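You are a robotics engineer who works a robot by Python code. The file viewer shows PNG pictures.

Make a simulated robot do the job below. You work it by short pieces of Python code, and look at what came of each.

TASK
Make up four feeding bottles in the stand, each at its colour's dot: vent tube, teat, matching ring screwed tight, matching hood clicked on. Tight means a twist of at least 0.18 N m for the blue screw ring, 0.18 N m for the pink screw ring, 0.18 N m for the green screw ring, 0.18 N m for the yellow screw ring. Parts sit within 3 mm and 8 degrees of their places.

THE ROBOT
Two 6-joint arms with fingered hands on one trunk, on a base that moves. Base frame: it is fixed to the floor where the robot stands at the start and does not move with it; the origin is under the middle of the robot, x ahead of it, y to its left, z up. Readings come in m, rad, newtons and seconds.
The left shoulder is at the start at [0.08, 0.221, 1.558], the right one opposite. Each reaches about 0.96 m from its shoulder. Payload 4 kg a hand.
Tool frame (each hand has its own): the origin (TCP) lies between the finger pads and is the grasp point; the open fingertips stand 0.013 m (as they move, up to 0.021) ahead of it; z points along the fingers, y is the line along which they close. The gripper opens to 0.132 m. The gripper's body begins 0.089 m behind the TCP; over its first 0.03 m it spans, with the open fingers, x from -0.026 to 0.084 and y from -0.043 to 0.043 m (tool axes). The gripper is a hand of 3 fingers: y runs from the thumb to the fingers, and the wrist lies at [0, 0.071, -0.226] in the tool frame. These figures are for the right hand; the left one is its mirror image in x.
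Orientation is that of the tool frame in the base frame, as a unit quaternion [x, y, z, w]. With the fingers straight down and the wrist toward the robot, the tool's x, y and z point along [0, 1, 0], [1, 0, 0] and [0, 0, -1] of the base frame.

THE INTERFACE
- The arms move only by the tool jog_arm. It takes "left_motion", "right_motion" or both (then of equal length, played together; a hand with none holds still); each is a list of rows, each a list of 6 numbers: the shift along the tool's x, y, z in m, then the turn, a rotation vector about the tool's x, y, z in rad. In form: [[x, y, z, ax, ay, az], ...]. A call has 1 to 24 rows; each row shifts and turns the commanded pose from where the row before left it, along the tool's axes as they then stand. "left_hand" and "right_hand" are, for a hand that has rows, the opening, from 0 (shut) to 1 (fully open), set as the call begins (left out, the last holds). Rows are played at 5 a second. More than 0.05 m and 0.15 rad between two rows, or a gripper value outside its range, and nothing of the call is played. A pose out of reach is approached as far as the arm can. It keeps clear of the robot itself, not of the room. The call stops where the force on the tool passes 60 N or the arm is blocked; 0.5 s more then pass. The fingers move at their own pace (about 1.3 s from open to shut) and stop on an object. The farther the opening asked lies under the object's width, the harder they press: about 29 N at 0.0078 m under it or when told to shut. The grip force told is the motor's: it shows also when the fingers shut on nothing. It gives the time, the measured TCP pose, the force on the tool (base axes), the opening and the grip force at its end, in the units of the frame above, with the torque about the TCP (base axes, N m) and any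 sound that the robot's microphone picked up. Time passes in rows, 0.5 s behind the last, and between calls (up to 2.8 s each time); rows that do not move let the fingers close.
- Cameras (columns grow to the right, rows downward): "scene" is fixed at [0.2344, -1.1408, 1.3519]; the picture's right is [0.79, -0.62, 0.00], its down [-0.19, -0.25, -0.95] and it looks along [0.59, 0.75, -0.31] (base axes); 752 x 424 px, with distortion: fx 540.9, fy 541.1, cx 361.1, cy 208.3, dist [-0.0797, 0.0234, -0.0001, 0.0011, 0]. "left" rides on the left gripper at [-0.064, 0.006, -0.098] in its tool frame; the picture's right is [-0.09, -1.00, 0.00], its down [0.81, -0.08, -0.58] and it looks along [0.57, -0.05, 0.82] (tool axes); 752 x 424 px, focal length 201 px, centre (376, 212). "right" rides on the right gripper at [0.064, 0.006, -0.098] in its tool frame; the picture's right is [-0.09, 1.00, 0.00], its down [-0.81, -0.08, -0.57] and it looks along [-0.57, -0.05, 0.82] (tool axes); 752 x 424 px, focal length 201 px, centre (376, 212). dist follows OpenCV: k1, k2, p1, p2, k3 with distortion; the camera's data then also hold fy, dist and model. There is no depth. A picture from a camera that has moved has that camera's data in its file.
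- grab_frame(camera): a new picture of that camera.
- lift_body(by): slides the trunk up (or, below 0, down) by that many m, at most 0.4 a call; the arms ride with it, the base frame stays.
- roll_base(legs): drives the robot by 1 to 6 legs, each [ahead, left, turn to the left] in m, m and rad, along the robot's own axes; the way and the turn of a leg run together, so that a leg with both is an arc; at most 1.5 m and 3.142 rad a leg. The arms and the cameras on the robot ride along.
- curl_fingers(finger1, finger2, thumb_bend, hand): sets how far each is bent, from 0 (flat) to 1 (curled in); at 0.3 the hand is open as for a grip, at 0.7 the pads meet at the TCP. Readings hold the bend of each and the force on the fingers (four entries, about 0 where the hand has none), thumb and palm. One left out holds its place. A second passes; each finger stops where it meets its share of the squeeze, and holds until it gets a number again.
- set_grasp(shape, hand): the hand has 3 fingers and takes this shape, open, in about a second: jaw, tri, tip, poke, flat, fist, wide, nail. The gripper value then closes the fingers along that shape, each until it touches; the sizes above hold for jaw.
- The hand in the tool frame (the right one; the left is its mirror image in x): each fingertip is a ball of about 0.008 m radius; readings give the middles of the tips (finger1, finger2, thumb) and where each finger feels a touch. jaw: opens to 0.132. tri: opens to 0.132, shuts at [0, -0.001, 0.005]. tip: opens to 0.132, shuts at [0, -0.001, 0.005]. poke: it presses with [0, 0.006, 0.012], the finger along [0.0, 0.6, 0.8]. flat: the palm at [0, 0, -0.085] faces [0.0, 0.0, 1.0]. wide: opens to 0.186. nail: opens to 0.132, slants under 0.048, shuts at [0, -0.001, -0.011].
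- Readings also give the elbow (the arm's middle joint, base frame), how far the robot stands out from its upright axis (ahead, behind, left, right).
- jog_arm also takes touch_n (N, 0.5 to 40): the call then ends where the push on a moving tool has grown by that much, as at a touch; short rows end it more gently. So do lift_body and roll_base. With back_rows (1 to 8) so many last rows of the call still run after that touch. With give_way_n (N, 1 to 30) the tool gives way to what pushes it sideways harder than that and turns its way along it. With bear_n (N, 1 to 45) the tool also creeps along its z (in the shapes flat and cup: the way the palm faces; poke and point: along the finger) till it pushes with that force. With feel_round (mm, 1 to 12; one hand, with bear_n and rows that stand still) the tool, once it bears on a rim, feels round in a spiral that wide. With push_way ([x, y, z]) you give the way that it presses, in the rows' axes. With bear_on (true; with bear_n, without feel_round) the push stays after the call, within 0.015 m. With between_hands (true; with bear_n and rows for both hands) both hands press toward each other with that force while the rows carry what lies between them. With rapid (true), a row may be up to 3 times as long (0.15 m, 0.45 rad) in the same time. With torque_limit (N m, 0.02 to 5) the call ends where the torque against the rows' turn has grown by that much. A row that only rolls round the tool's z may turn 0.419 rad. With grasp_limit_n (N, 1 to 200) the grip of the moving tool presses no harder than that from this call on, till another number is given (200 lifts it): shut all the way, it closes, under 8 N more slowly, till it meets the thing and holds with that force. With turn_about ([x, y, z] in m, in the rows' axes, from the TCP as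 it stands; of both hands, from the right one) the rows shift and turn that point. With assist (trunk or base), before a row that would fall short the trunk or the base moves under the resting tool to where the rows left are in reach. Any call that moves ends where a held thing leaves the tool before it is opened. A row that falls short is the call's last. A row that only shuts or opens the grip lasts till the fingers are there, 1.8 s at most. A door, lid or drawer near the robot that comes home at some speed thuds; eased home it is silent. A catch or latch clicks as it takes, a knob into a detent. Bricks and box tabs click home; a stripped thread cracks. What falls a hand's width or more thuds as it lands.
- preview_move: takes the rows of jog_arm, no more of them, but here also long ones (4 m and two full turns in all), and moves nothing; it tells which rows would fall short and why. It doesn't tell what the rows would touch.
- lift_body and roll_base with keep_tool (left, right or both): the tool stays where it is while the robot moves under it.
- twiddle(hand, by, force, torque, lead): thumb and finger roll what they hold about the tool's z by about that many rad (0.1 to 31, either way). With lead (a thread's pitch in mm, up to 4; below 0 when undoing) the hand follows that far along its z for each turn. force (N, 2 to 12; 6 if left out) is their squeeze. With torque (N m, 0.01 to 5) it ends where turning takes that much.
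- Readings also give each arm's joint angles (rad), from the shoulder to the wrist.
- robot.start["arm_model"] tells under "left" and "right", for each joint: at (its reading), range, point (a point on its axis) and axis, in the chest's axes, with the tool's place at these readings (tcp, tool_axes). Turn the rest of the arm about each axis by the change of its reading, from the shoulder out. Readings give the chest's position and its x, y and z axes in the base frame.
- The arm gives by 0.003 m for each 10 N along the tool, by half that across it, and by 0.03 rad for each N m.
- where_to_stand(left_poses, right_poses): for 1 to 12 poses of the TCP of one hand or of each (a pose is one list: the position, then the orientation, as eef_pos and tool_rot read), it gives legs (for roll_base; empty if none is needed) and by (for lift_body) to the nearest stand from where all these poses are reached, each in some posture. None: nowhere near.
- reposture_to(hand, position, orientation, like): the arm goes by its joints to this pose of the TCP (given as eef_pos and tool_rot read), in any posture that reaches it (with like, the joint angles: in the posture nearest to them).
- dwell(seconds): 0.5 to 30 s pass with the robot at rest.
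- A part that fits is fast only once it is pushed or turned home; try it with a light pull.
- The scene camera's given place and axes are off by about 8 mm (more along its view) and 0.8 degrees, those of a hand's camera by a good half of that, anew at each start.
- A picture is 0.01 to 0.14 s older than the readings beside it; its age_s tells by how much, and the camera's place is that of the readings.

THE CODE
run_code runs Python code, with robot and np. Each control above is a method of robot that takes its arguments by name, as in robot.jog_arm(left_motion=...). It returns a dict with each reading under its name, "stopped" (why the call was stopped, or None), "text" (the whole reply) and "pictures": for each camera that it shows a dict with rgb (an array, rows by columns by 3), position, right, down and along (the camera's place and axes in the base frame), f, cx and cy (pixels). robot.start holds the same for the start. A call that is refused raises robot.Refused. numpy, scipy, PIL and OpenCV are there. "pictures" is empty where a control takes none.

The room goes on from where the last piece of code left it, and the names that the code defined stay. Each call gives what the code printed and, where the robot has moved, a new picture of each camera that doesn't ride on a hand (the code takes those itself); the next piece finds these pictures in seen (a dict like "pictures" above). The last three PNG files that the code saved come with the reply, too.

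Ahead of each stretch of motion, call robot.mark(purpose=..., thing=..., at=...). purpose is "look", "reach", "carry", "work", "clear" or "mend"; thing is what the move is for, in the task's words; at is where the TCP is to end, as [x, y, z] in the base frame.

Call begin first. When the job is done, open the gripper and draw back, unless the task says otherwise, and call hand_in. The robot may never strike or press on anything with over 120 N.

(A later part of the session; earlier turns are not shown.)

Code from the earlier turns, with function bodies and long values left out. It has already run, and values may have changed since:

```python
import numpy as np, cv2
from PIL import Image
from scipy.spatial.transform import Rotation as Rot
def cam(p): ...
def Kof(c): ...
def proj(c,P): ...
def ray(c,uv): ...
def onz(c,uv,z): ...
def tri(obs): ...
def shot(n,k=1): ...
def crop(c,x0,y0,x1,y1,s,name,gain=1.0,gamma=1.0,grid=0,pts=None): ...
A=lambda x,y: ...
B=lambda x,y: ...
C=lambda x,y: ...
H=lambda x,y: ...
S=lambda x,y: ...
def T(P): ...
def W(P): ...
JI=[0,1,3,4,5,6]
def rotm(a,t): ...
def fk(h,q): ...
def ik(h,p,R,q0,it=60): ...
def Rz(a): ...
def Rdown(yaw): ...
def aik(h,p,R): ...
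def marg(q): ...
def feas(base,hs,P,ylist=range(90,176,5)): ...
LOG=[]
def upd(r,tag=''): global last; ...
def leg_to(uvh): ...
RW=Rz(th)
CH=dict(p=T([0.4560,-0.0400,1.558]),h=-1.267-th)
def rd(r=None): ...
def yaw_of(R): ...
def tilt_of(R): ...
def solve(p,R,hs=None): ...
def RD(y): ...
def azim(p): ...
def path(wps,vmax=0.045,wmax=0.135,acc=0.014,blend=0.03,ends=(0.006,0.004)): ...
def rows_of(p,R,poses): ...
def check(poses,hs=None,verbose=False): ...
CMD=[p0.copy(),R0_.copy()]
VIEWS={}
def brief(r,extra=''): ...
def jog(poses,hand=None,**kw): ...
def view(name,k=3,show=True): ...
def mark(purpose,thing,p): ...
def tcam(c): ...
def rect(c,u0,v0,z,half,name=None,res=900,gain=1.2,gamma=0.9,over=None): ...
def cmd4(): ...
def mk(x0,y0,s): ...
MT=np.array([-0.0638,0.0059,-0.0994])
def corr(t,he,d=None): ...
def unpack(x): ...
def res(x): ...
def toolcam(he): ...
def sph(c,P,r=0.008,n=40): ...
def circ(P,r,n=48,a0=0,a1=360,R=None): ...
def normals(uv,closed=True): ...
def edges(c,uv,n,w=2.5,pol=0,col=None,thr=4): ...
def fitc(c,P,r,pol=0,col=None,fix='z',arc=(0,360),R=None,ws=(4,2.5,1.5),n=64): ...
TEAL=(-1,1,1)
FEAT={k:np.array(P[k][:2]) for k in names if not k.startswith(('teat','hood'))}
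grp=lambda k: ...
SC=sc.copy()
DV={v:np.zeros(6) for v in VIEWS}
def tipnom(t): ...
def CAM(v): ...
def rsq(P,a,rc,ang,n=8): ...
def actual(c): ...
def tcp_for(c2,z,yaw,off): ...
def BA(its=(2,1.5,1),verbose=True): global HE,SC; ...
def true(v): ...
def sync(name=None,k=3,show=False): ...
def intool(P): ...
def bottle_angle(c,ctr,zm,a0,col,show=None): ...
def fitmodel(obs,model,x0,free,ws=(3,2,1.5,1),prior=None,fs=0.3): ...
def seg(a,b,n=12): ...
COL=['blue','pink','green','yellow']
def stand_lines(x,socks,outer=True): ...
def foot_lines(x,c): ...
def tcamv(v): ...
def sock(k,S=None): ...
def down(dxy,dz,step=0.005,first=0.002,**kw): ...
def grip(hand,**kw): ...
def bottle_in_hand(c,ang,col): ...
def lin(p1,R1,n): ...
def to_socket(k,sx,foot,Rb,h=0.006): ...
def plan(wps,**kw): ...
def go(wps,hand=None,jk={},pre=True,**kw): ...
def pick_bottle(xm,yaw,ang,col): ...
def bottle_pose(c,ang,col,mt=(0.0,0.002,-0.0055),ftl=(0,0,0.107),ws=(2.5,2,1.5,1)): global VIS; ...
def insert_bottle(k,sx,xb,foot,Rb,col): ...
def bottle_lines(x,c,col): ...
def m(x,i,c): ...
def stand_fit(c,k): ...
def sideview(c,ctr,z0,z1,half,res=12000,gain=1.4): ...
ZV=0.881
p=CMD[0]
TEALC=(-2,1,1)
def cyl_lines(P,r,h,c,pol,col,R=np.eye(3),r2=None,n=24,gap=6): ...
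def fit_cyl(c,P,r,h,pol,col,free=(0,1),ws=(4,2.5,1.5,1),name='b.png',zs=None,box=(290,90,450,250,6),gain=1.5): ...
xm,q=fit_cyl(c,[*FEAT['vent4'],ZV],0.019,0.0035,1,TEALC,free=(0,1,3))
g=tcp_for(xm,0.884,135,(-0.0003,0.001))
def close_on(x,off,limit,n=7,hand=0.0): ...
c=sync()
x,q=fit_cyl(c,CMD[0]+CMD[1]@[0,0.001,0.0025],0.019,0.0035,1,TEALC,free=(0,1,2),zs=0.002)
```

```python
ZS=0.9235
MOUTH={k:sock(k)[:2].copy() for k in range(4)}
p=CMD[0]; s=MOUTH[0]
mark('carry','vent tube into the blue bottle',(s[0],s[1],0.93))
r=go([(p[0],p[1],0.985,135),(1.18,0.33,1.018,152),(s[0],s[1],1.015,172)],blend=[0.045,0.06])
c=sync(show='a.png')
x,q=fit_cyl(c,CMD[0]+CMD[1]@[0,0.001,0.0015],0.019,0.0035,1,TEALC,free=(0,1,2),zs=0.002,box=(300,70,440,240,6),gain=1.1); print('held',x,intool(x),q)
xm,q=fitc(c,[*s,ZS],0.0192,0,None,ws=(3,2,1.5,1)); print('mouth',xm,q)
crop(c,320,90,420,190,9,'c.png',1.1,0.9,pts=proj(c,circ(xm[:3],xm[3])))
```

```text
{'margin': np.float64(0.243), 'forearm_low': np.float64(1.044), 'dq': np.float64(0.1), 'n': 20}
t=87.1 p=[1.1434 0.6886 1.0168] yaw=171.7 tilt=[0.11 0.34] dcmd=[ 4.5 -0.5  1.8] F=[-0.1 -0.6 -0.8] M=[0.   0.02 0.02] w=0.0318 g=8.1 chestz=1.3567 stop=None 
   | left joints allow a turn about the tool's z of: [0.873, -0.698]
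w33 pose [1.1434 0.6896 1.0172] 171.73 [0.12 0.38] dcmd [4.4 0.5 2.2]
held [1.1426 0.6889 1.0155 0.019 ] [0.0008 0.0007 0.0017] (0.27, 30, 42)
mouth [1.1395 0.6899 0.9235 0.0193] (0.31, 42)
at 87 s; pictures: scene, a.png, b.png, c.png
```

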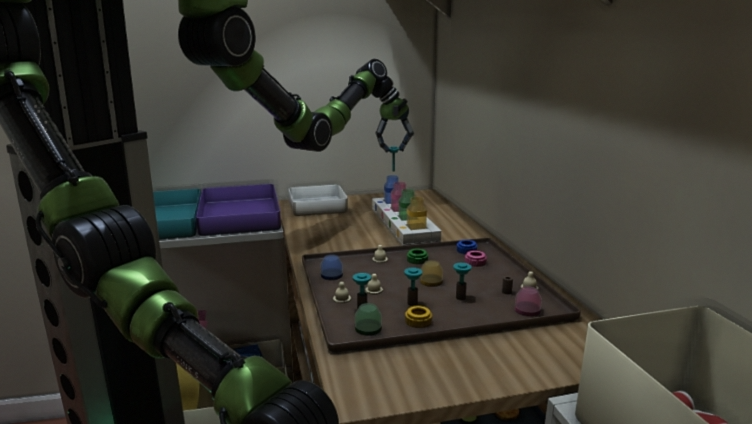

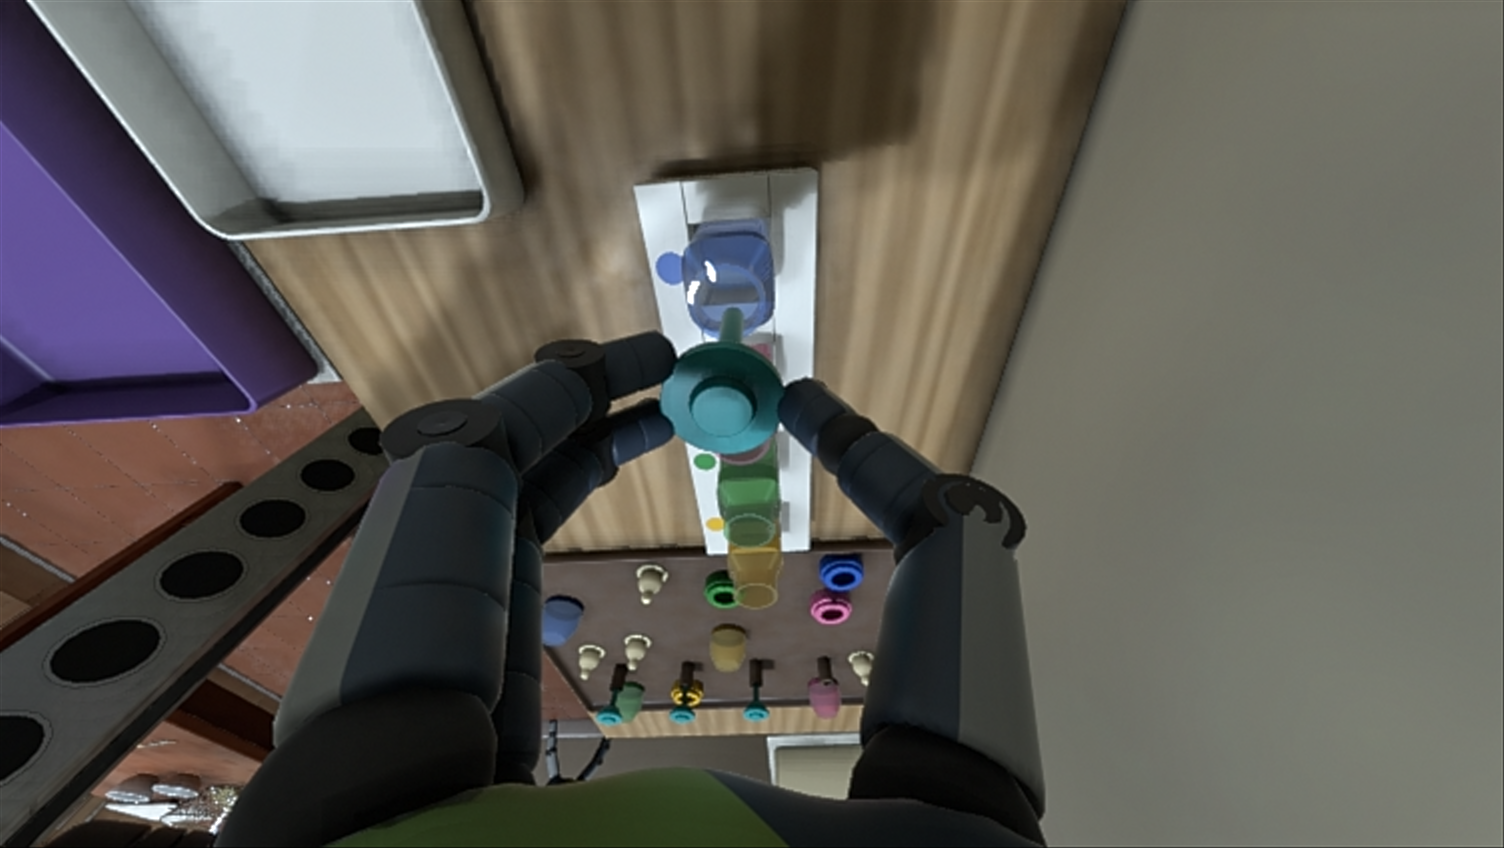

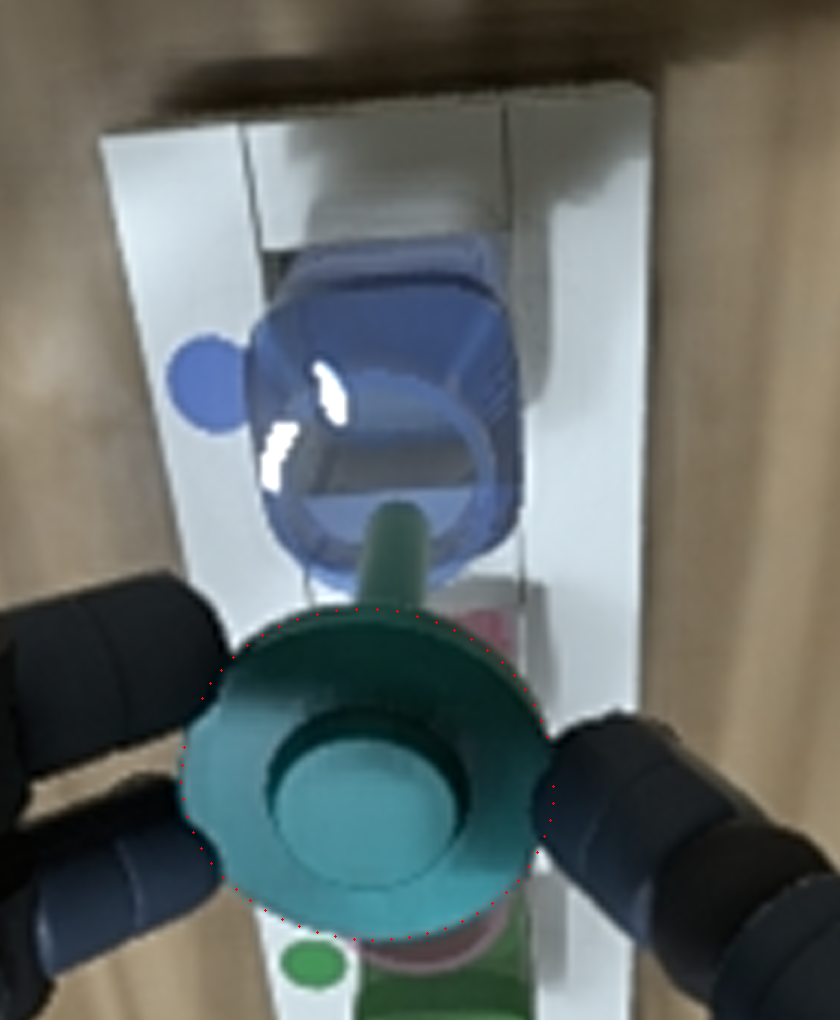

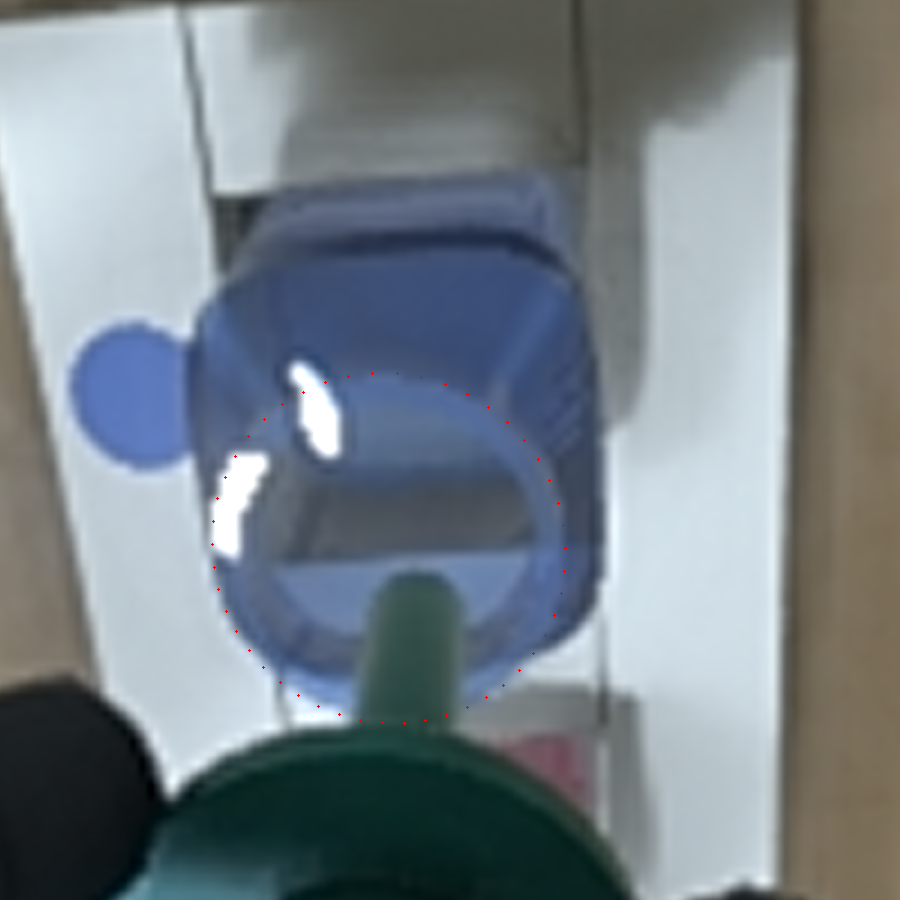

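```python
print('tip',onz(c,(366.1,158.2),x[2]-0.075),'flange',x[:3])
ss=shot('scene',4); s1=corr(tcam(ss),SC); Image.fromarray(sideview(s1,x[:2],0.9,1.03,0.04,6000)).save('c.png')
vt=intool(x); MOUTH[0]=xm[:2].copy()
g=tcp_for(xm,ZS+0.022+vt[2],172,vt[:2])
r=go([(g[0],g[1],0.995,172),g],blend=0.01)
c=sync()
x,q=fit_cyl(c,CMD[0]+CMD[1]@vt,0.019,0.0035,1,TEALC,free=(0,1,2),zs=0.001,box=(300,70,440,240,6),gain=1.1); print('held',x,intool(x),q)
sx=stand_fit(c,0)
```

```text
tip [1.1429 0.6896 0.9405] flange [1.1426 0.6889 1.0155]
{'margin': np.float64(0.243), 'forearm_low': np.float64(1.105), 'dq': np.float64(0.04), 'n': 5}
t=88.6 p=[1.1419 0.6887 0.9478] yaw=172.2 tilt=[-0.3  -0.21] dcmd=[ 1.6 -1.8  0.6] F=[ 0.8 -0.7 -0.3] M=[0.03 0.   0.01] w=0.0318 g=8.0 chestz=1.3567 stop=None 
   | left joints allow a turn about the tool's z of: [1.222, -0.698]
w34 pose [1.141  0.6895 0.9476] 172.22 [-0.28 -0.11] dcmd [ 0.6 -1.1  0.3]
held [1.1402 0.6888 0.946  0.019 ] [0.0008 0.0007 0.0015] (0.23, 23, 35)
socket [1.1399 0.6893 0.841 ] (0.24, 40, 52) prior [1.139  0.6891 0.841 ]
at 89 s; pictures: scene, c.png, b.png, a.png
```

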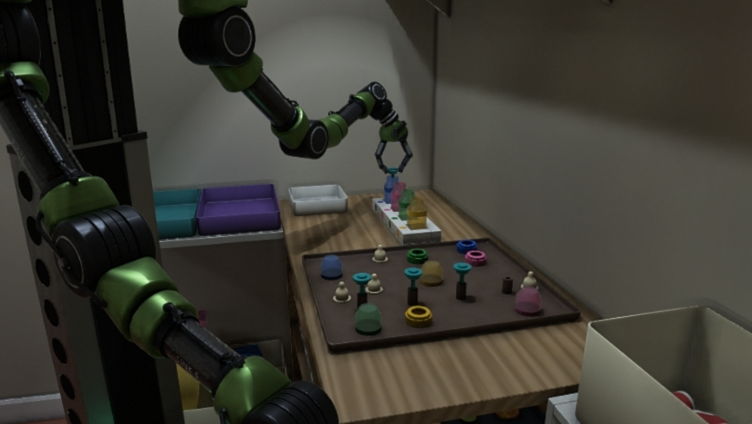

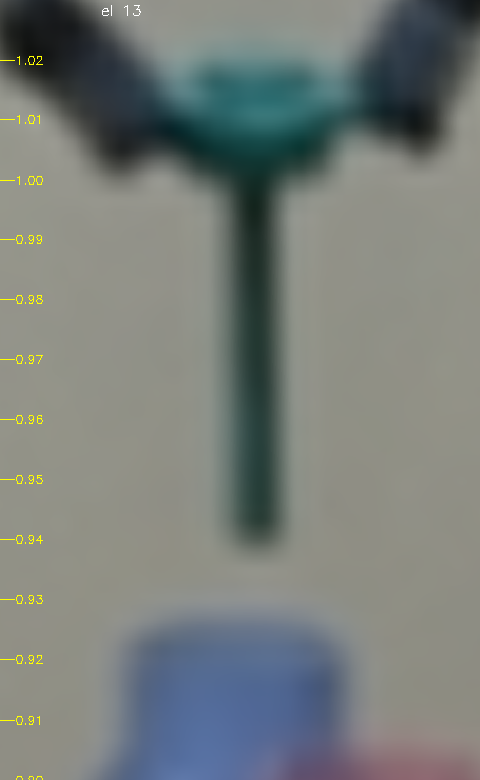

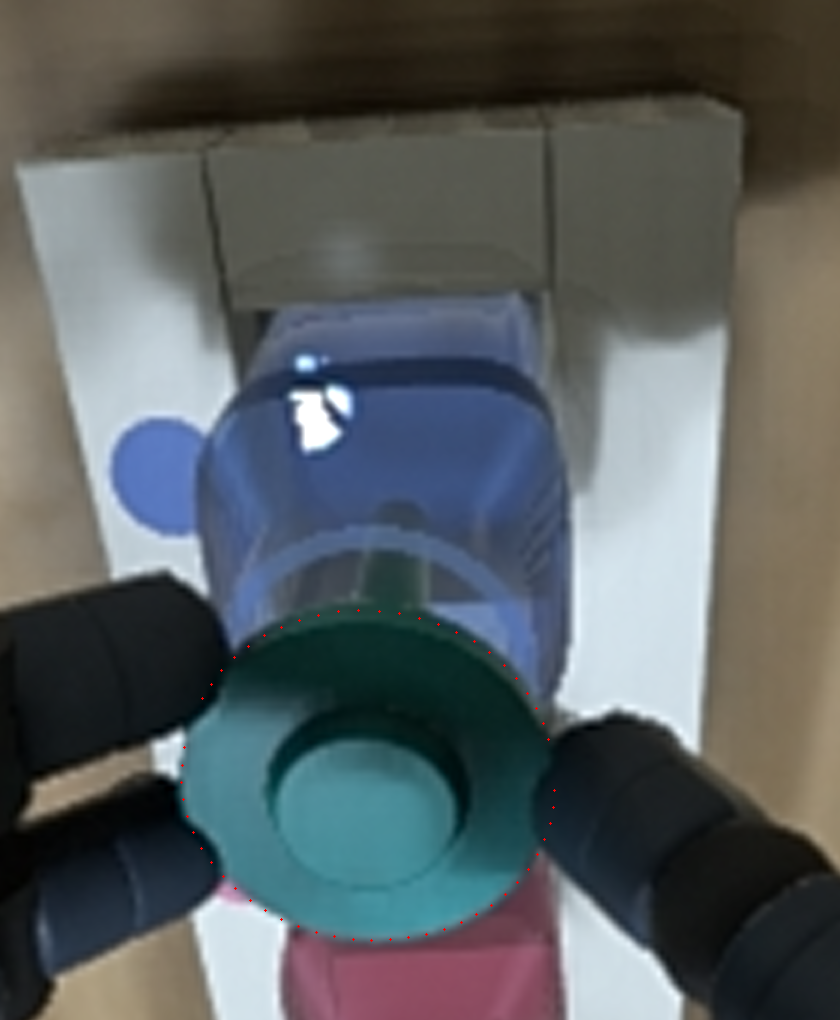

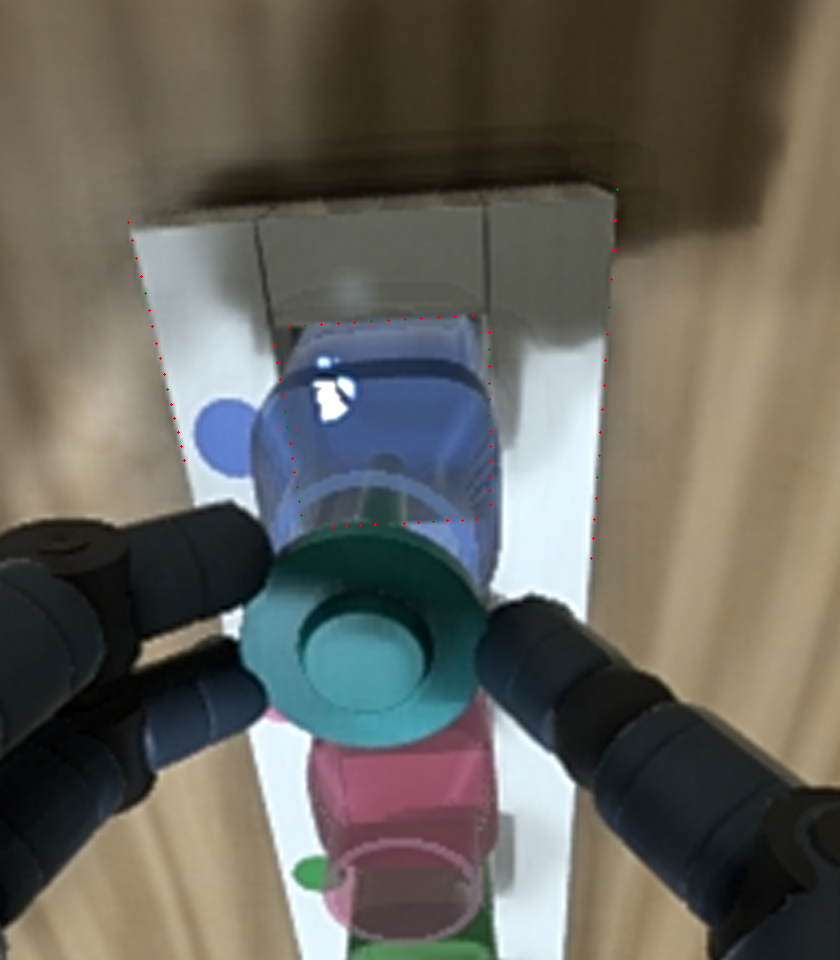

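```python
def fit_arc(c,P,r,pol,col,half=70,ws=(2.5,1.5,1),free=(0,1)):
    d=c['position']-np.array(P); a=np.degrees(np.arctan2(d[1],d[0]))
    return fitmodel([c],lambda x,i,c:[(circ(x[:3],x[3],36,a-half,a+half),[x[:3]],pol,col)],[*P,r],list(free),ws=ws)
xm,q=fit_arc(c,[*MOUTH[0],ZS],0.0192,1,None); print(xm,q)
e=xm[:2]-x[:2]; print(e*1000)
r=down(e,0.024,step=0.004,first=0.002,touch_n=2.5)
c=sync()
x,q=fit_cyl(c,CMD[0]+CMD[1]@vt,0.019,0.0035,1,TEALC,free=(0,1,2),zs=0.002,box=(300,70,440,240,6),gain=1.1); print('held',x,intool(x),q)
ss=shot('scene',4); s1=corr(tcam(ss),SC); Image.fromarray(sideview(s1,x[:2],0.88,0.97,0.04,8000)).save('c.png')
```

```text
[1.1399 0.6898 0.9235 0.0192] (0.11, 31, 33)
[-0.2149  1.0498]
t=90.7 p=[1.1374 0.6923 0.9292] yaw=172.2 tilt=[-0.3  -0.21] dcmd=[-3.3  1.8  5.6] F=[0.6 0.1 1.2] M=[-0.02  0.04  0.01] w=0.032 g=8.4 chestz=1.3567 stop=stopped in row 7 (left hand): the force on the tool changed by as much as was asked; the commanded pose now lies on the row's line, as far along as the tool got 
   | left joints allow a turn about the tool's z of: [1.222, -0.698]
   | stopped in row 7 (left hand): the force on the tool changed by as much as was asked; the commanded pose now lies on the row's line, as far along as the tool got
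w35 pose [1.138  0.6921 0.9288] 172.2 [-0.27 -0.18] dcmd [-2.7  1.6  5.3]
held [1.1378 0.6922 0.9289 0.019 ] [-0.      0.0003 -0.    ] (0.24, 29, 37)
at 91 s; pictures: scene, b.png, c.png
```

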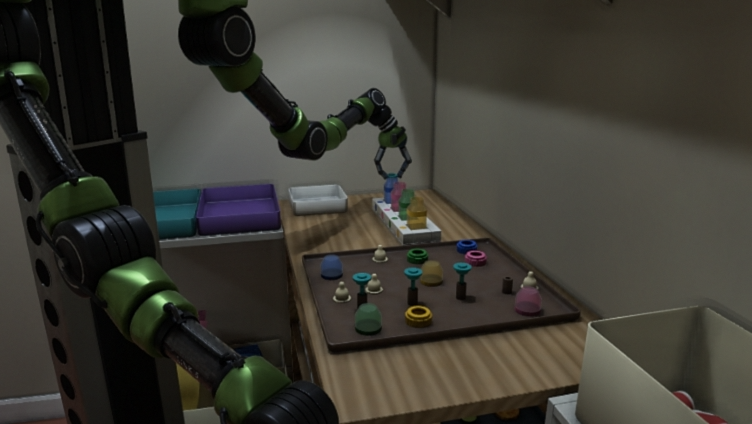

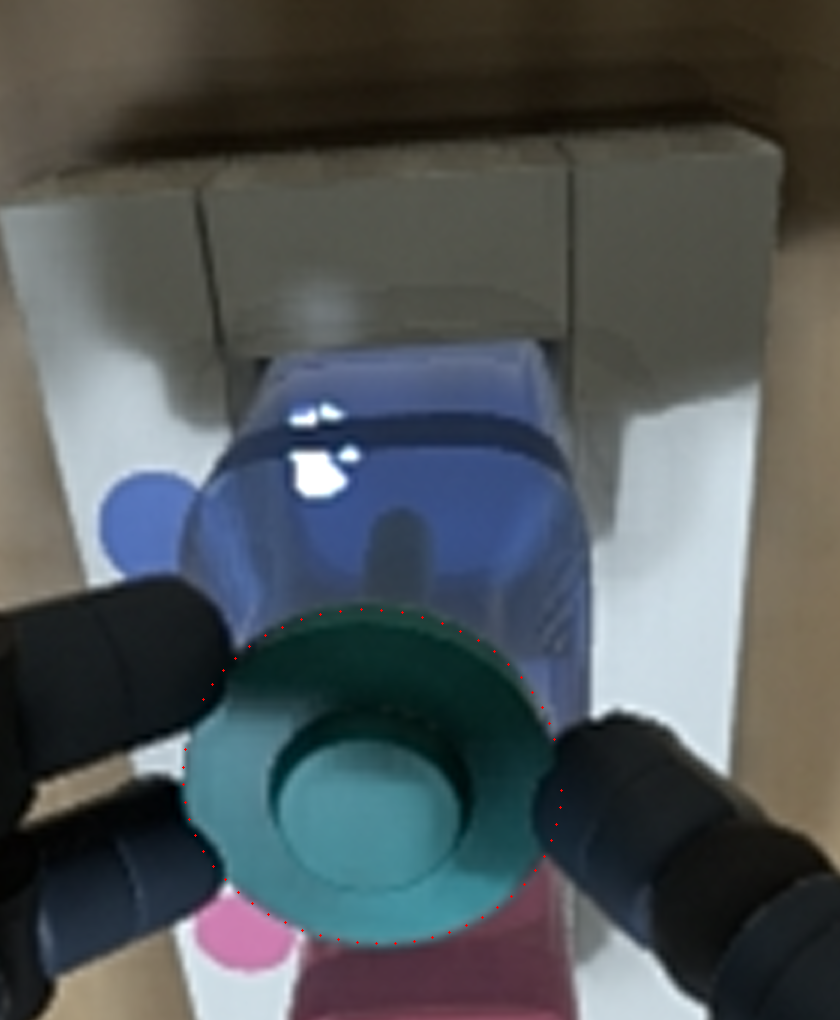

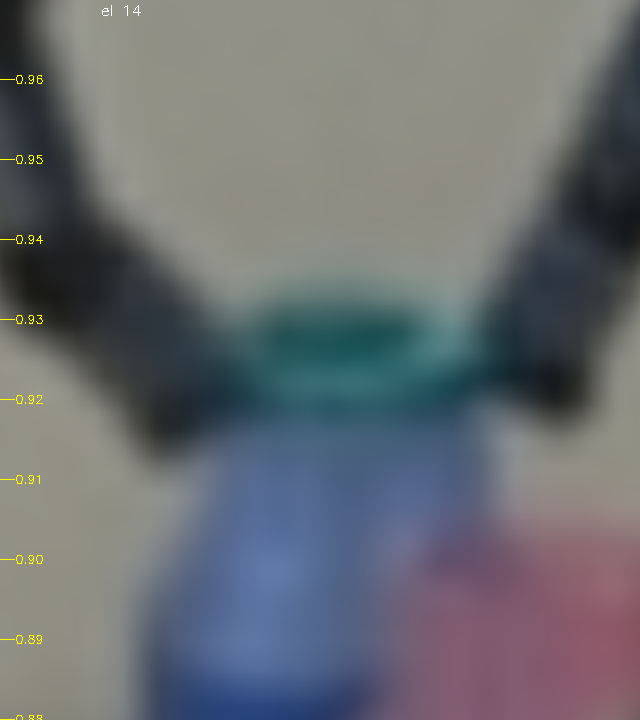

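```python
for tag,r_ in LOG[3:]:
    if 'cmd' not in r_: continue
    p,R=rd(r_); q=np.array(r_['left_joint angles'])[JI]
    Rb=Rz(CH['h']); cpos=CH['p'].copy(); cpos[2]=1.3574
    pf,Rf,_,_=fk('left',q); pf=Rb@pf+cpos
    pc,Rc=r_['cmd']
    print(r_['time_s'],q,'rd-fk',((p-pf)*1000).round(1),'rd-cmd',((p-pc)*1000).round(1),np.degrees(Rot.from_matrix(R@Rc.T).as_rotvec()).round(2),'base',r_['robot x, y, heading'],'T' if r_['stopped'] else '')
```

```text
17.2 [ 0.71   0.517  1.585  0.419 -1.52   2.573] rd-fk [ 4.3  0.6 -4.5] rd-cmd [-0.   2.3 -2. ] [-0.19 -0.13 -0.05] base [0.4603, -0.033, -1.267] 
18.4 [ 0.675  0.454  1.534  0.396 -1.403  2.552] rd-fk [ 3.7  0.2 -5.4] rd-cmd [ 2.3 -1.7  0. ] [ 0.23 -0.12 -0.16] base [0.4603, -0.033, -1.267] 
19.4 [ 0.675  0.449  1.539  0.396 -1.405  2.553] rd-fk [ 3.   0.6 -4.2] rd-cmd [-1.4 -1.4 -0.3] [-0.    0.07 -0.12] base [0.4603, -0.033, -1.267] 
24.2 [ 1.63   0.731  1.234  0.51  -1.478  2.37 ] rd-fk [ 5.1  3.9 -1.5] rd-cmd [-3.3  1.7  0.5] [-0.22  0.29  0.35] base [0.4603, -0.033, -1.267] 
25.3 [ 1.625  0.703  1.216  0.522 -1.438  2.328] rd-fk [ 4.5  2.  -1.3] rd-cmd [ 0.7  0.7 -0.8] [ 0.12 -0.22  0.01] base [0.4603, -0.033, -1.267] 
27.9 [ 1.625  0.677  1.162  0.527 -1.37   2.288] rd-fk [ 4.4  2.2 -1.5] rd-cmd [-0.3 -0.   9.1] [0.04 0.11 0.01] base [0.4603, -0.033, -1.267] T
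29.5 [ 1.625  0.675  1.164  0.529 -1.37   2.288] rd-fk [ 4.7  3.1 -0.5] rd-cmd [-0.2  0.   0.5] [-0.06 -0.07  0.04] base [0.4603, -0.033, -1.267] 
34.5 [ 0.335  0.384  1.745  0.223 -1.459  2.845] rd-fk [ 3.9  0.8 -2.5] rd-cmd [-1.7 -2.1  2.2] [-0.19 -0.13  0.18] base [0.4603, -0.033, -1.267] 
35.7 [ 0.344  0.356  1.681  0.239 -1.381  2.813] rd-fk [ 2.6  0.8 -3.7] rd-cmd [-0.9 -0.1 -0.4] [-0.    0.41 -0.29] base [0.4603, -0.033, -1.267] 
37.5 [ 0.344  0.356  1.681  0.239 -1.381  2.813] rd-fk [ 2.6  1.1 -3.5] rd-cmd [-0.7 -0.2  0.3] [-0.02 -0.02  0.09] base [0.4603, -0.033, -1.267] 
42.7 [ 1.555  0.658  1.37   0.707 -1.794  2.012] rd-fk [ 4.2  1.6 -1.4] rd-cmd [-2.1  2.   2.3] [ 0.    0.   -0.04] base [0.4603, -0.033, -1.267] 
43.9 [ 1.527  0.632  1.346  0.651 -1.747  1.991] rd-fk [ 4.3  2.2 -1.2] rd-cmd [ 0.1 -1.9  0.4] [-0.06 -0.07  0.27] base [0.4603, -0.033, -1.267] 
46.4 [ 1.529  0.611  1.283  0.642 -1.681  1.939] rd-fk [ 5.4  0.9 -2.3] rd-cmd [ 1.5 -1.2  7.6] [0.01 0.06 0.03] base [0.4603, -0.033, -1.267] T
47.8 [ 1.529  0.609  1.288  0.644 -1.682  1.939] rd-fk [ 3.   2.8 -2. ] rd-cmd [-2.1  1.   0.6] [-0.09  0.05  0.05] base [0.4603, -0.033, -1.267] 
51.3 [ 0.897 -0.237  2.489  0.393 -1.649  2.663] rd-fk [ 2.8  1.6 -1.7] rd-cmd [-2.5 -0.3 -1.3] [-0.08  0.09  0.02] base [0.4603, -0.033, -1.267] 
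52.9 [ 0.897 -0.276  2.421  0.389 -1.55   2.625] rd-fk [ 3.   1.2 -1.4] rd-cmd [0.4 0.3 2.2] [-0.08  0.09  0.13] base [0.4603, -0.033, -1.267] 
54.6 [ 0.899 -0.274  2.417  0.391 -1.55   2.621] rd-fk [ 3.6  1.1 -1.6] rd-cmd [ 0.8 -0.  -1. ] [-0.11  0.05  0.  ] base [0.4603, -0.033, -1.267] 
57.6 [ 1.436  0.532  1.587  0.702 -1.831  2.121] rd-fk [ 4.4  2.4 -2.6] rd-cmd [-2.8  1.9 -0.2] [-0.14  0.18 -0.17] base [0.4603, -0.033, -1.267] 
59.6 [ 1.421  0.52   1.541  0.677 -1.784  2.07 ] rd-fk [ 4.2  1.  -1.7] rd-cmd [ 0.4 -1.5 -0.4] [ 0.03 -0.51 -0.03] base [0.4603, -0.033, -1.267] 
62.2 [ 1.422  0.487  1.496  0.667 -1.723  2.018] rd-fk [ 3.8  1.1 -2.8] rd-cmd [-0.4 -0.4  8.6] [0.   0.19 0.03] base [0.4603, -0.033, -1.267] T
63.4 [ 1.422  0.485  1.496  0.668 -1.721  2.018] rd-fk [ 4.8  1.4 -1.8] rd-cmd [-0.1 -0.4 -0. ] [ 0.11  0.07 -0.09] base [0.4603, -0.033, -1.267] 
66.2 [ 0.887  0.003  2.276  0.482 -1.735  2.564] rd-fk [ 2.2  1.6 -2.3] rd-cmd [-2.3 -0.3  3.9] [0.16 0.55 0.1 ] base [0.4603, -0.033, -1.267] 
67.3 [ 0.885 -0.059  2.213  0.476 -1.613  2.503] rd-fk [ 4.1  1.5 -2.2] rd-cmd [ 0.8 -0.7 -1. ] [0.09 0.07 0.23] base [0.4603, -0.033, -1.267] 
69.0 [ 0.885 -0.059  2.213  0.476 -1.611  2.503] rd-fk [ 3.6  1.5 -2.3] rd-cmd [ 0.2  0.3 -0.5] [-0.07  0.06  0.01] base [0.4603, -0.033, -1.267] 
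71.6 [ 1.227  0.361  1.854  0.316 -1.576  2.751] rd-fk [ 3.8  1.4 -2. ] rd-cmd [ 2.  -0.4 -3.5] [-0.07 -0.09 -0.05] base [0.4603, -0.033, -1.267] 
72.7 [ 1.23   0.356  1.813  0.321 -1.566  2.709] rd-fk [ 3.8  2.2 -1.9] rd-cmd [-1.   0.5 -0.2] [ 0.07  0.13 -0.06] base [0.4603, -0.033, -1.267] 
75.4 [ 1.229  0.318  1.756  0.321 -1.475  2.679] rd-fk [ 4.7  1.4 -2. ] rd-cmd [ 0.3 -0.5  6.5] [-0.08  0.07  0.01] base [0.4603, -0.033, -1.267] T
76.8 [ 1.229  0.316  1.756  0.323 -1.473  2.677] rd-fk [ 4.5  1.1 -2.4] rd-cmd [-0.6 -0.9 -1.2] [-0.05 -0.02 -0.01] base [0.4603, -0.033, -1.267] 
80.1 [ 0.562  0.545  1.393  0.347 -1.319  2.634] rd-fk [ 4.1 -0.2 -4.6] rd-cmd [-0.4 -1.9  1.2] [-0.19 -0.13 -0.16] base [0.4603, -0.033, -1.267] 
81.1 [ 0.562  0.52   1.342  0.349 -1.244  2.616] rd-fk [ 3.6  1.1 -4.6] rd-cmd [-2.2 -0.2  1.1] [-0.44 -0.17  0.31] base [0.4603, -0.033, -1.267] 
82.7 [ 0.564  0.522  1.332  0.351 -1.237  2.611] rd-fk [ 4.7  0.1 -4.9] rd-cmd [ 0.7 -0.3 -1.2] [-0.07  0.05  0.07] base [0.4603, -0.033, -1.267] 
87.1 [ 1.625  0.782  1.274  0.548 -1.588  2.337] rd-fk [ 5.   1.4 -1.8] rd-cmd [ 4.5 -0.5  1.8] [ 0.35 -0.11 -0.29] base [0.4603, -0.033, -1.267] 
88.6 [ 1.627  0.721  1.182  0.55  -1.464  2.267] rd-fk [ 5.5  2.  -2.8] rd-cmd [ 1.6 -1.8  0.6] [-0.21  0.3   0.22] base [0.4603, -0.033, -1.267] 
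90.7 [ 1.634  0.71   1.141  0.555 -1.426  2.236] rd-fk [ 4.3  2.7 -0.7] rd-cmd [-3.3  1.8  5.6] [-0.1   0.01  0.  ] base [0.4603, -0.033, -1.267] T
at 91 s; pictures: none, as the robot has not moved
```

```python
ACT=[CMD[0].copy(),CMD[1].copy()]
def sync(name=None,k=3,show=False,gr=0.3):
    name=name or 'w%d'%len(VIEWS); c=view(name,k,show); p,R=actual(c); p2,R2=c['rd']
    dR=Rot.from_matrix(R2@R.T).as_rotvec()/2; Rm=Rot.from_rotvec(dR).as_matrix()@R; pm=(p+p2)/2
    DV[name]=np.r_[pm+Rm@MT-tcam(c)['position'],dR]
    e=Rot.from_matrix(Rm@CMD[1].T).as_rotvec()
    print(name,'pose',pm,round(yaw_of(Rm),2),tilt_of(Rm).round(2),'dcmd',((pm-CMD[0])*1000).round(1),np.degrees(e).round(2))
    ACT[0],ACT[1]=pm,Rm
    CMD[0]=pm.copy(); CMD[1]=Rm.copy() if np.linalg.norm(e)>0.02 else Rot.from_rotvec(gr*e).as_matrix()@CMD[1]
    return CAM(name)
def intool(P): return ACT[1].T@(np.array(P[:3])-ACT[0])
def inworld(t): return ACT[0]+ACT[1]@np.array(t)
def brief(r,extra=''):
    p,R=rd(r); F=RW.T@np.array(r['left_wrist_force']); M=RW.T@np.array(r['left_wrist_torque'])
    print(f"t={r['time_s']} p={p} yaw={yaw_of(R):.1f} F={F.round(1)} M={M.round(2)} w={r['left_grip_width']} g={r['left_grip_force']} chestz={r['chest position'][2]}",extra)
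    known=('time_s','left_','right_','trunk travel','robot x','stands out','chest ','left joints allow')
    for ln in r['text'].split('\n'):
        if ln and not ln.startswith(known): print('   |',ln[:260])
def pick_vent(k,yaw):
    c=sync(); xm,q=fit_cyl(c,[*FEAT[k],ZV],0.019,0.0035,1,TEALC,free=(0,1,3)); print(xm,q,intool(xm))
    assert q[1]>40 and abs(xm[3]-0.019)<0.0007
    g=tcp_for(xm,0.8845,yaw,(-0.0003,0.001))
    r=go([(g[0],g[1],0.90,yaw),g],blend=0.01)
    c=sync(); x,q=fit_cyl(c,xm[:3],0.019,0.0035,1,TEALC,free=(0,1,3)); print('before closing',x,intool(x),q)
    r=close_on(x,(-0.0003,0.001,0.0032),8)
    assert r['left_grip_force']>4 and 0.028<r['left_grip_width']<0.036
    c=sync(); x,q=fit_cyl(c,inworld([0,0.001,0.002]),0.019,0.0035,1,TEALC,free=(0,1,2),zs=0.002); print('held',x,intool(x),q)
def leave(thing,nxt,key,zg,yaw,hand=0.44,zh=0.03,zup=0.972,off=(-0.0003,0.001),via=None):
    mark('clear',thing,(*CMD[0][:2],zup)); r=grip(hand)
    g=tcp_for(FEAT[key],zg+zh,yaw,off); mark('reach',nxt,(g[0],g[1],zg)); p=CMD[0]; y0=yaw_of(CMD[1])
    wp=[(p[0],p[1],zup,y0)]+(via or [])+[(g[0],g[1]+0.015,g[2]+0.025,yaw),g]
    return go(wp,blend=0.03)
r=leave('vent tube','vent tube','vent3',0.8845,128,via=[(1.135,0.38,0.972,148)])
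Image.fromarray(sideview(corr(tcam(shot('scene',4)),SC),MOUTH[0],0.88,0.97,0.04,8000)).save('c.png')
pick_vent('vent3',128)
```

```text
t=92.0 p=[1.1377 0.6922 0.9296] yaw=172.2 F=[0.  0.4 0.2] M=[0. 0. 0.] w=0.057 g=0.0 chestz=1.3567 
{'margin': np.float64(0.239), 'forearm_low': np.float64(1.007), 'dq': np.float64(0.13), 'n': 19}
t=96.4 p=[1.1277 0.0599 0.9128] yaw=127.9 F=[-0.1  0.   0.4] M=[ 0.01 -0.02 -0.01] w=0.0573 g=0.0 chestz=1.3576 
w36 pose [1.1283 0.0603 0.9131] 127.85 [-0.14  0.12] dcmd [-0.3 -0.2 -1.4] [ 0.12  0.14 -0.15]
[1.1291 0.0621 0.881  0.0188] (0.19, 56, 57) [-0.0017  0.0009  0.0321]
{'margin': np.float64(0.397), 'forearm_low': np.float64(1.007), 'dq': np.float64(0.03), 'n': 3}
t=97.4 p=[1.1281 0.061  0.8848] yaw=127.9 F=[-0.2  0.7 -0.1] M=[-0.02  0.05  0.  ] w=0.0573 g=0.0 chestz=1.3576 
w37 pose [1.1292 0.0619 0.8846] 127.8 [-0.18  0.08] dcmd [-0.3  0.7  0.1] [ 0.08  0.18 -0.2 ]
before closing [1.1285 0.0619 0.881  0.0189] [0.0004 0.0004 0.0036] (0.27, 44, 57)
correction [ 0.7 -0.6  0.4]
t=99.1 p=[1.1281 0.06   0.8842] yaw=127.9 F=[-0.8 -0.3  0.4] M=[-0.04 -0.02 -0.02] w=0.032 g=8.1 chestz=1.3576 
[3.2, 3.7, 0.1, 0.0, 6.8, 0.0] [[-0.0121, 0.0237, 0.0049], [0.0118, 0.0238, 0.0054], [0.0004, -0.0242, 0.0044]] [[-0.0093, 0.0185, 0.0044], [0.0097, 0.0181, 0.0049], [0.0008, -0.0168, 0.0042]]
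w38 pose [1.1286 0.0604 0.8845] 127.85 [-0.14  0.11] dcmd [-0.4 -0.5  0.3] [ 0.08  0.08 -0.09]
held [1.1281 0.0618 0.8818 0.019 ] [-0.0005  0.0014  0.0027] (0.2, 42, 42)
at 99 s; pictures: scene, c.png, b.png
```

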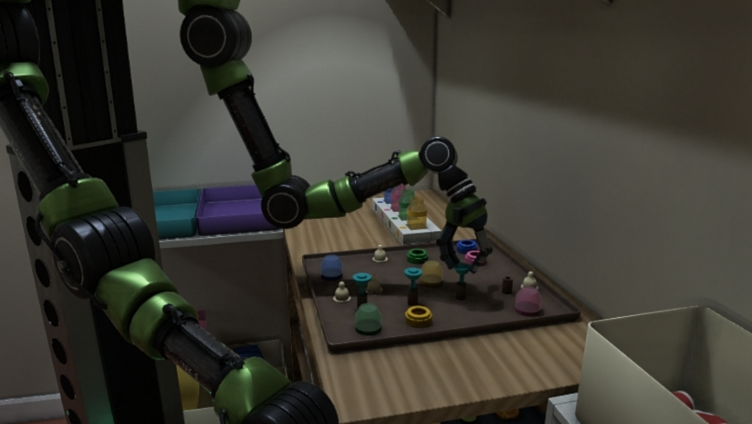

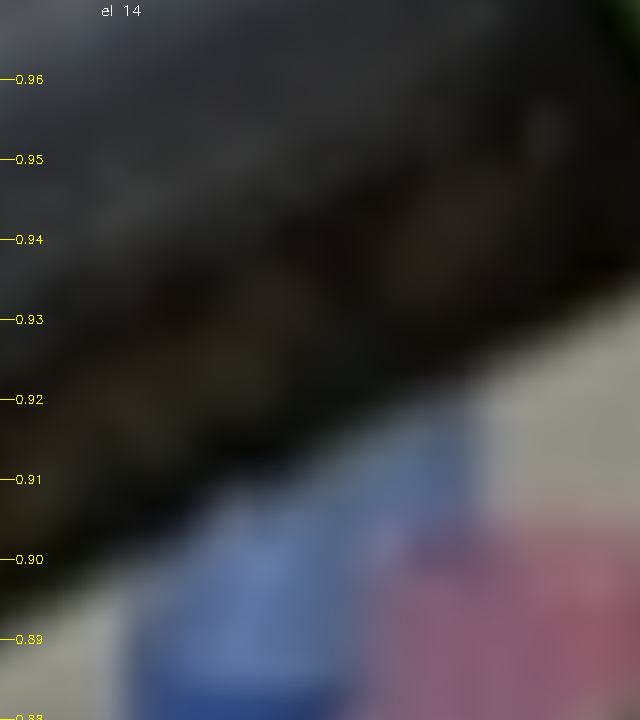

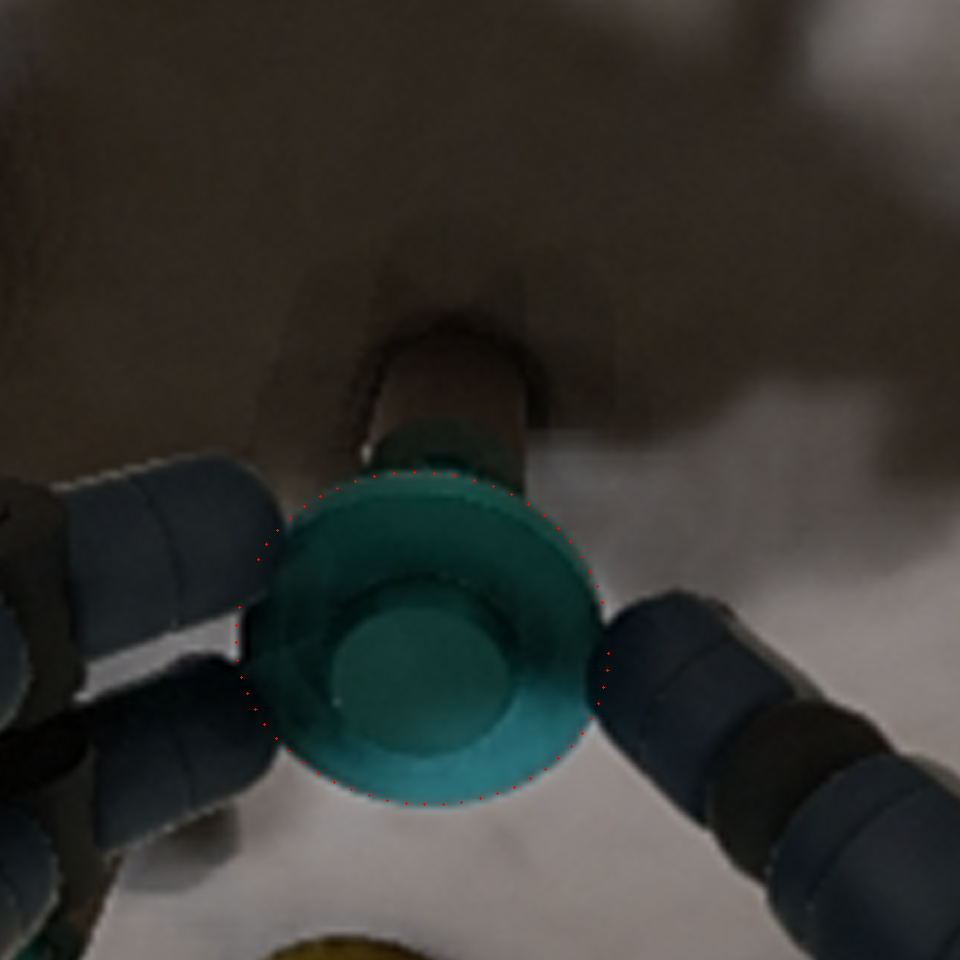

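```python
def carry_vent(k,yaw,via):
    p=CMD[0]; s=MOUTH[k]; y0=yaw_of(CMD[1])
    mark('carry','vent tube into the %s bottle'%COL[k],(s[0],s[1],0.93))
    r=go([(p[0],p[1],via[0],y0)]+via[1:]+[(s[0],s[1],1.014,yaw)],blend=[0.04]+[0.06]*(len(via)-1))
    c=sync(show='a.png')
    x,q=fit_cyl(c,inworld([0,0.001,0.002]),0.019,0.0035,1,TEALC,free=(0,1,2),zs=0.001,name=None); print('held',x,intool(x),q)
    xm,q=fitc(c,[*s,ZS],0.0192,0,None,ws=(3,2,1.5,1),fix='zr'); print('mouth',xm,q)
    tip=x[:3]-[0,0,0.075]; d=c['position']-tip; a=np.degrees(np.arctan2(d[1],d[0]))
    xt,qt=fitmodel([c],lambda y,i,c:[(circ(y[:3],0.0045,20,a-90,a+90),[y[:3]],0,None)],tip,[0,1],ws=(4,2.5,1.5)); print('tip',xt,qt,'lean mm',((xt-tip)*1000).round(1))
    crop(c,300,70,440,240,6,'b.png',1.1,0.9,pts=np.vstack([proj(c,circ(xm[:3],xm[3])),proj(c,circ(xt,0.0045,12))]))
    assert np.linalg.norm(xt-tip)<0.005 and np.linalg.norm(xm[:2]-s)<0.003
    MOUTH[k]=xm[:2].copy(); return intool(x)
def seat_vent(k,yaw,vt):
    g=tcp_for(MOUTH[k],ZS+0.02+vt[2],yaw,vt[:2])
    r=go([(g[0],g[1],0.995,yaw),g],blend=0.01)
    c=sync(); x=inworld(vt); xm,q=fit_arc(c,[*MOUTH[k],ZS],0.0192,1,None,half=60); e=xm[:2]-x[:2]; print('mouth',xm,q,'error',e*1000)
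    if q[1]<15 or np.linalg.norm(xm[:2]-MOUTH[k])>0.002: e=MOUTH[k]-x[:2]
    r=down(e,0.021,step=0.004,first=0.002,touch_n=2.5)
    c=sync(); x,q=fit_cyl(c,inworld(vt),0.019,0.0035,1,TEALC,free=(0,1,2),zs=0.002,box=(300,70,440,240,6),gain=1.1); print('held',x,intool(x),q)
    Image.fromarray(sideview(corr(tcam(shot('scene',4)),SC),MOUTH[k],0.88,0.97,0.06,8000)).save('c.png')
vt=carry_vent(1,168,[0.985,(1.135,0.33,1.016,150)])
seat_vent(1,168,vt)
```

```text
{'margin': np.float64(0.223), 'forearm_low': np.float64(1.008), 'dq': np.float64(0.09), 'n': 18}
t=103.2 p=[1.1395 0.6053 1.0137] yaw=168.1 F=[-0.6  0.1 -0.2] M=[0.   0.   0.03] w=0.032 g=7.4 chestz=1.3582 
w39 pose [1.1399 0.6059 1.0139] 168.06 [-0.04 -0.05] dcmd [-0.2  0.8 -0.1] [-0.05  0.04  0.06]
held [1.1389 0.6063 1.0112 0.019 ] [-0.0002  0.0011  0.0027] (0.16, 30, 36)
mouth [1.1403 0.6044 0.9235 0.0192] (0.34, 40)
tip [1.1386 0.6058 0.9362] (0.31, 14, 20) lean mm [-0.4 -0.6  0. ]
{'margin': np.float64(0.344), 'forearm_low': np.float64(1.064), 'dq': np.float64(0.04), 'n': 5}
t=104.8 p=[1.1391 0.6041 0.9449] yaw=168.1 F=[-0.1 -0.   0.2] M=[-0.01 -0.    0.01] w=0.032 g=8.6 chestz=1.3582 
w40 pose [1.1393 0.605  0.9452] 168.06 [-0.12  0.01] dcmd [-2.   1.1 -1. ] [0.01 0.12 0.06]
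mouth [1.1395 0.6049 0.9235 0.0192] (0.2, 32, 34) error [ 1.2069 -0.5264]
t=106.6 p=[1.1425 0.6026 0.9316] yaw=168.1 F=[ 0.2 -0.6  1.3] M=[ 0.02 -0.   -0.02] w=0.0323 g=8.0 chestz=1.3581 
   | stopped in row 6 (left hand): the force on the tool changed by as much as was asked; the commanded pose now lies on the row's line, as far along as the tool got
w41 pose [1.1425 0.6025 0.9309] 168.09 [-0.06  0.01] dcmd [ 2.  -2.   6.7] [0.   0.03 0.07]
held [1.1414 0.6035 0.9298 0.019 ] [-0.0007  0.0013  0.0011] (0.14, 37, 43)
at 107 s; pictures: scene, a.png, b.png, c.png
```

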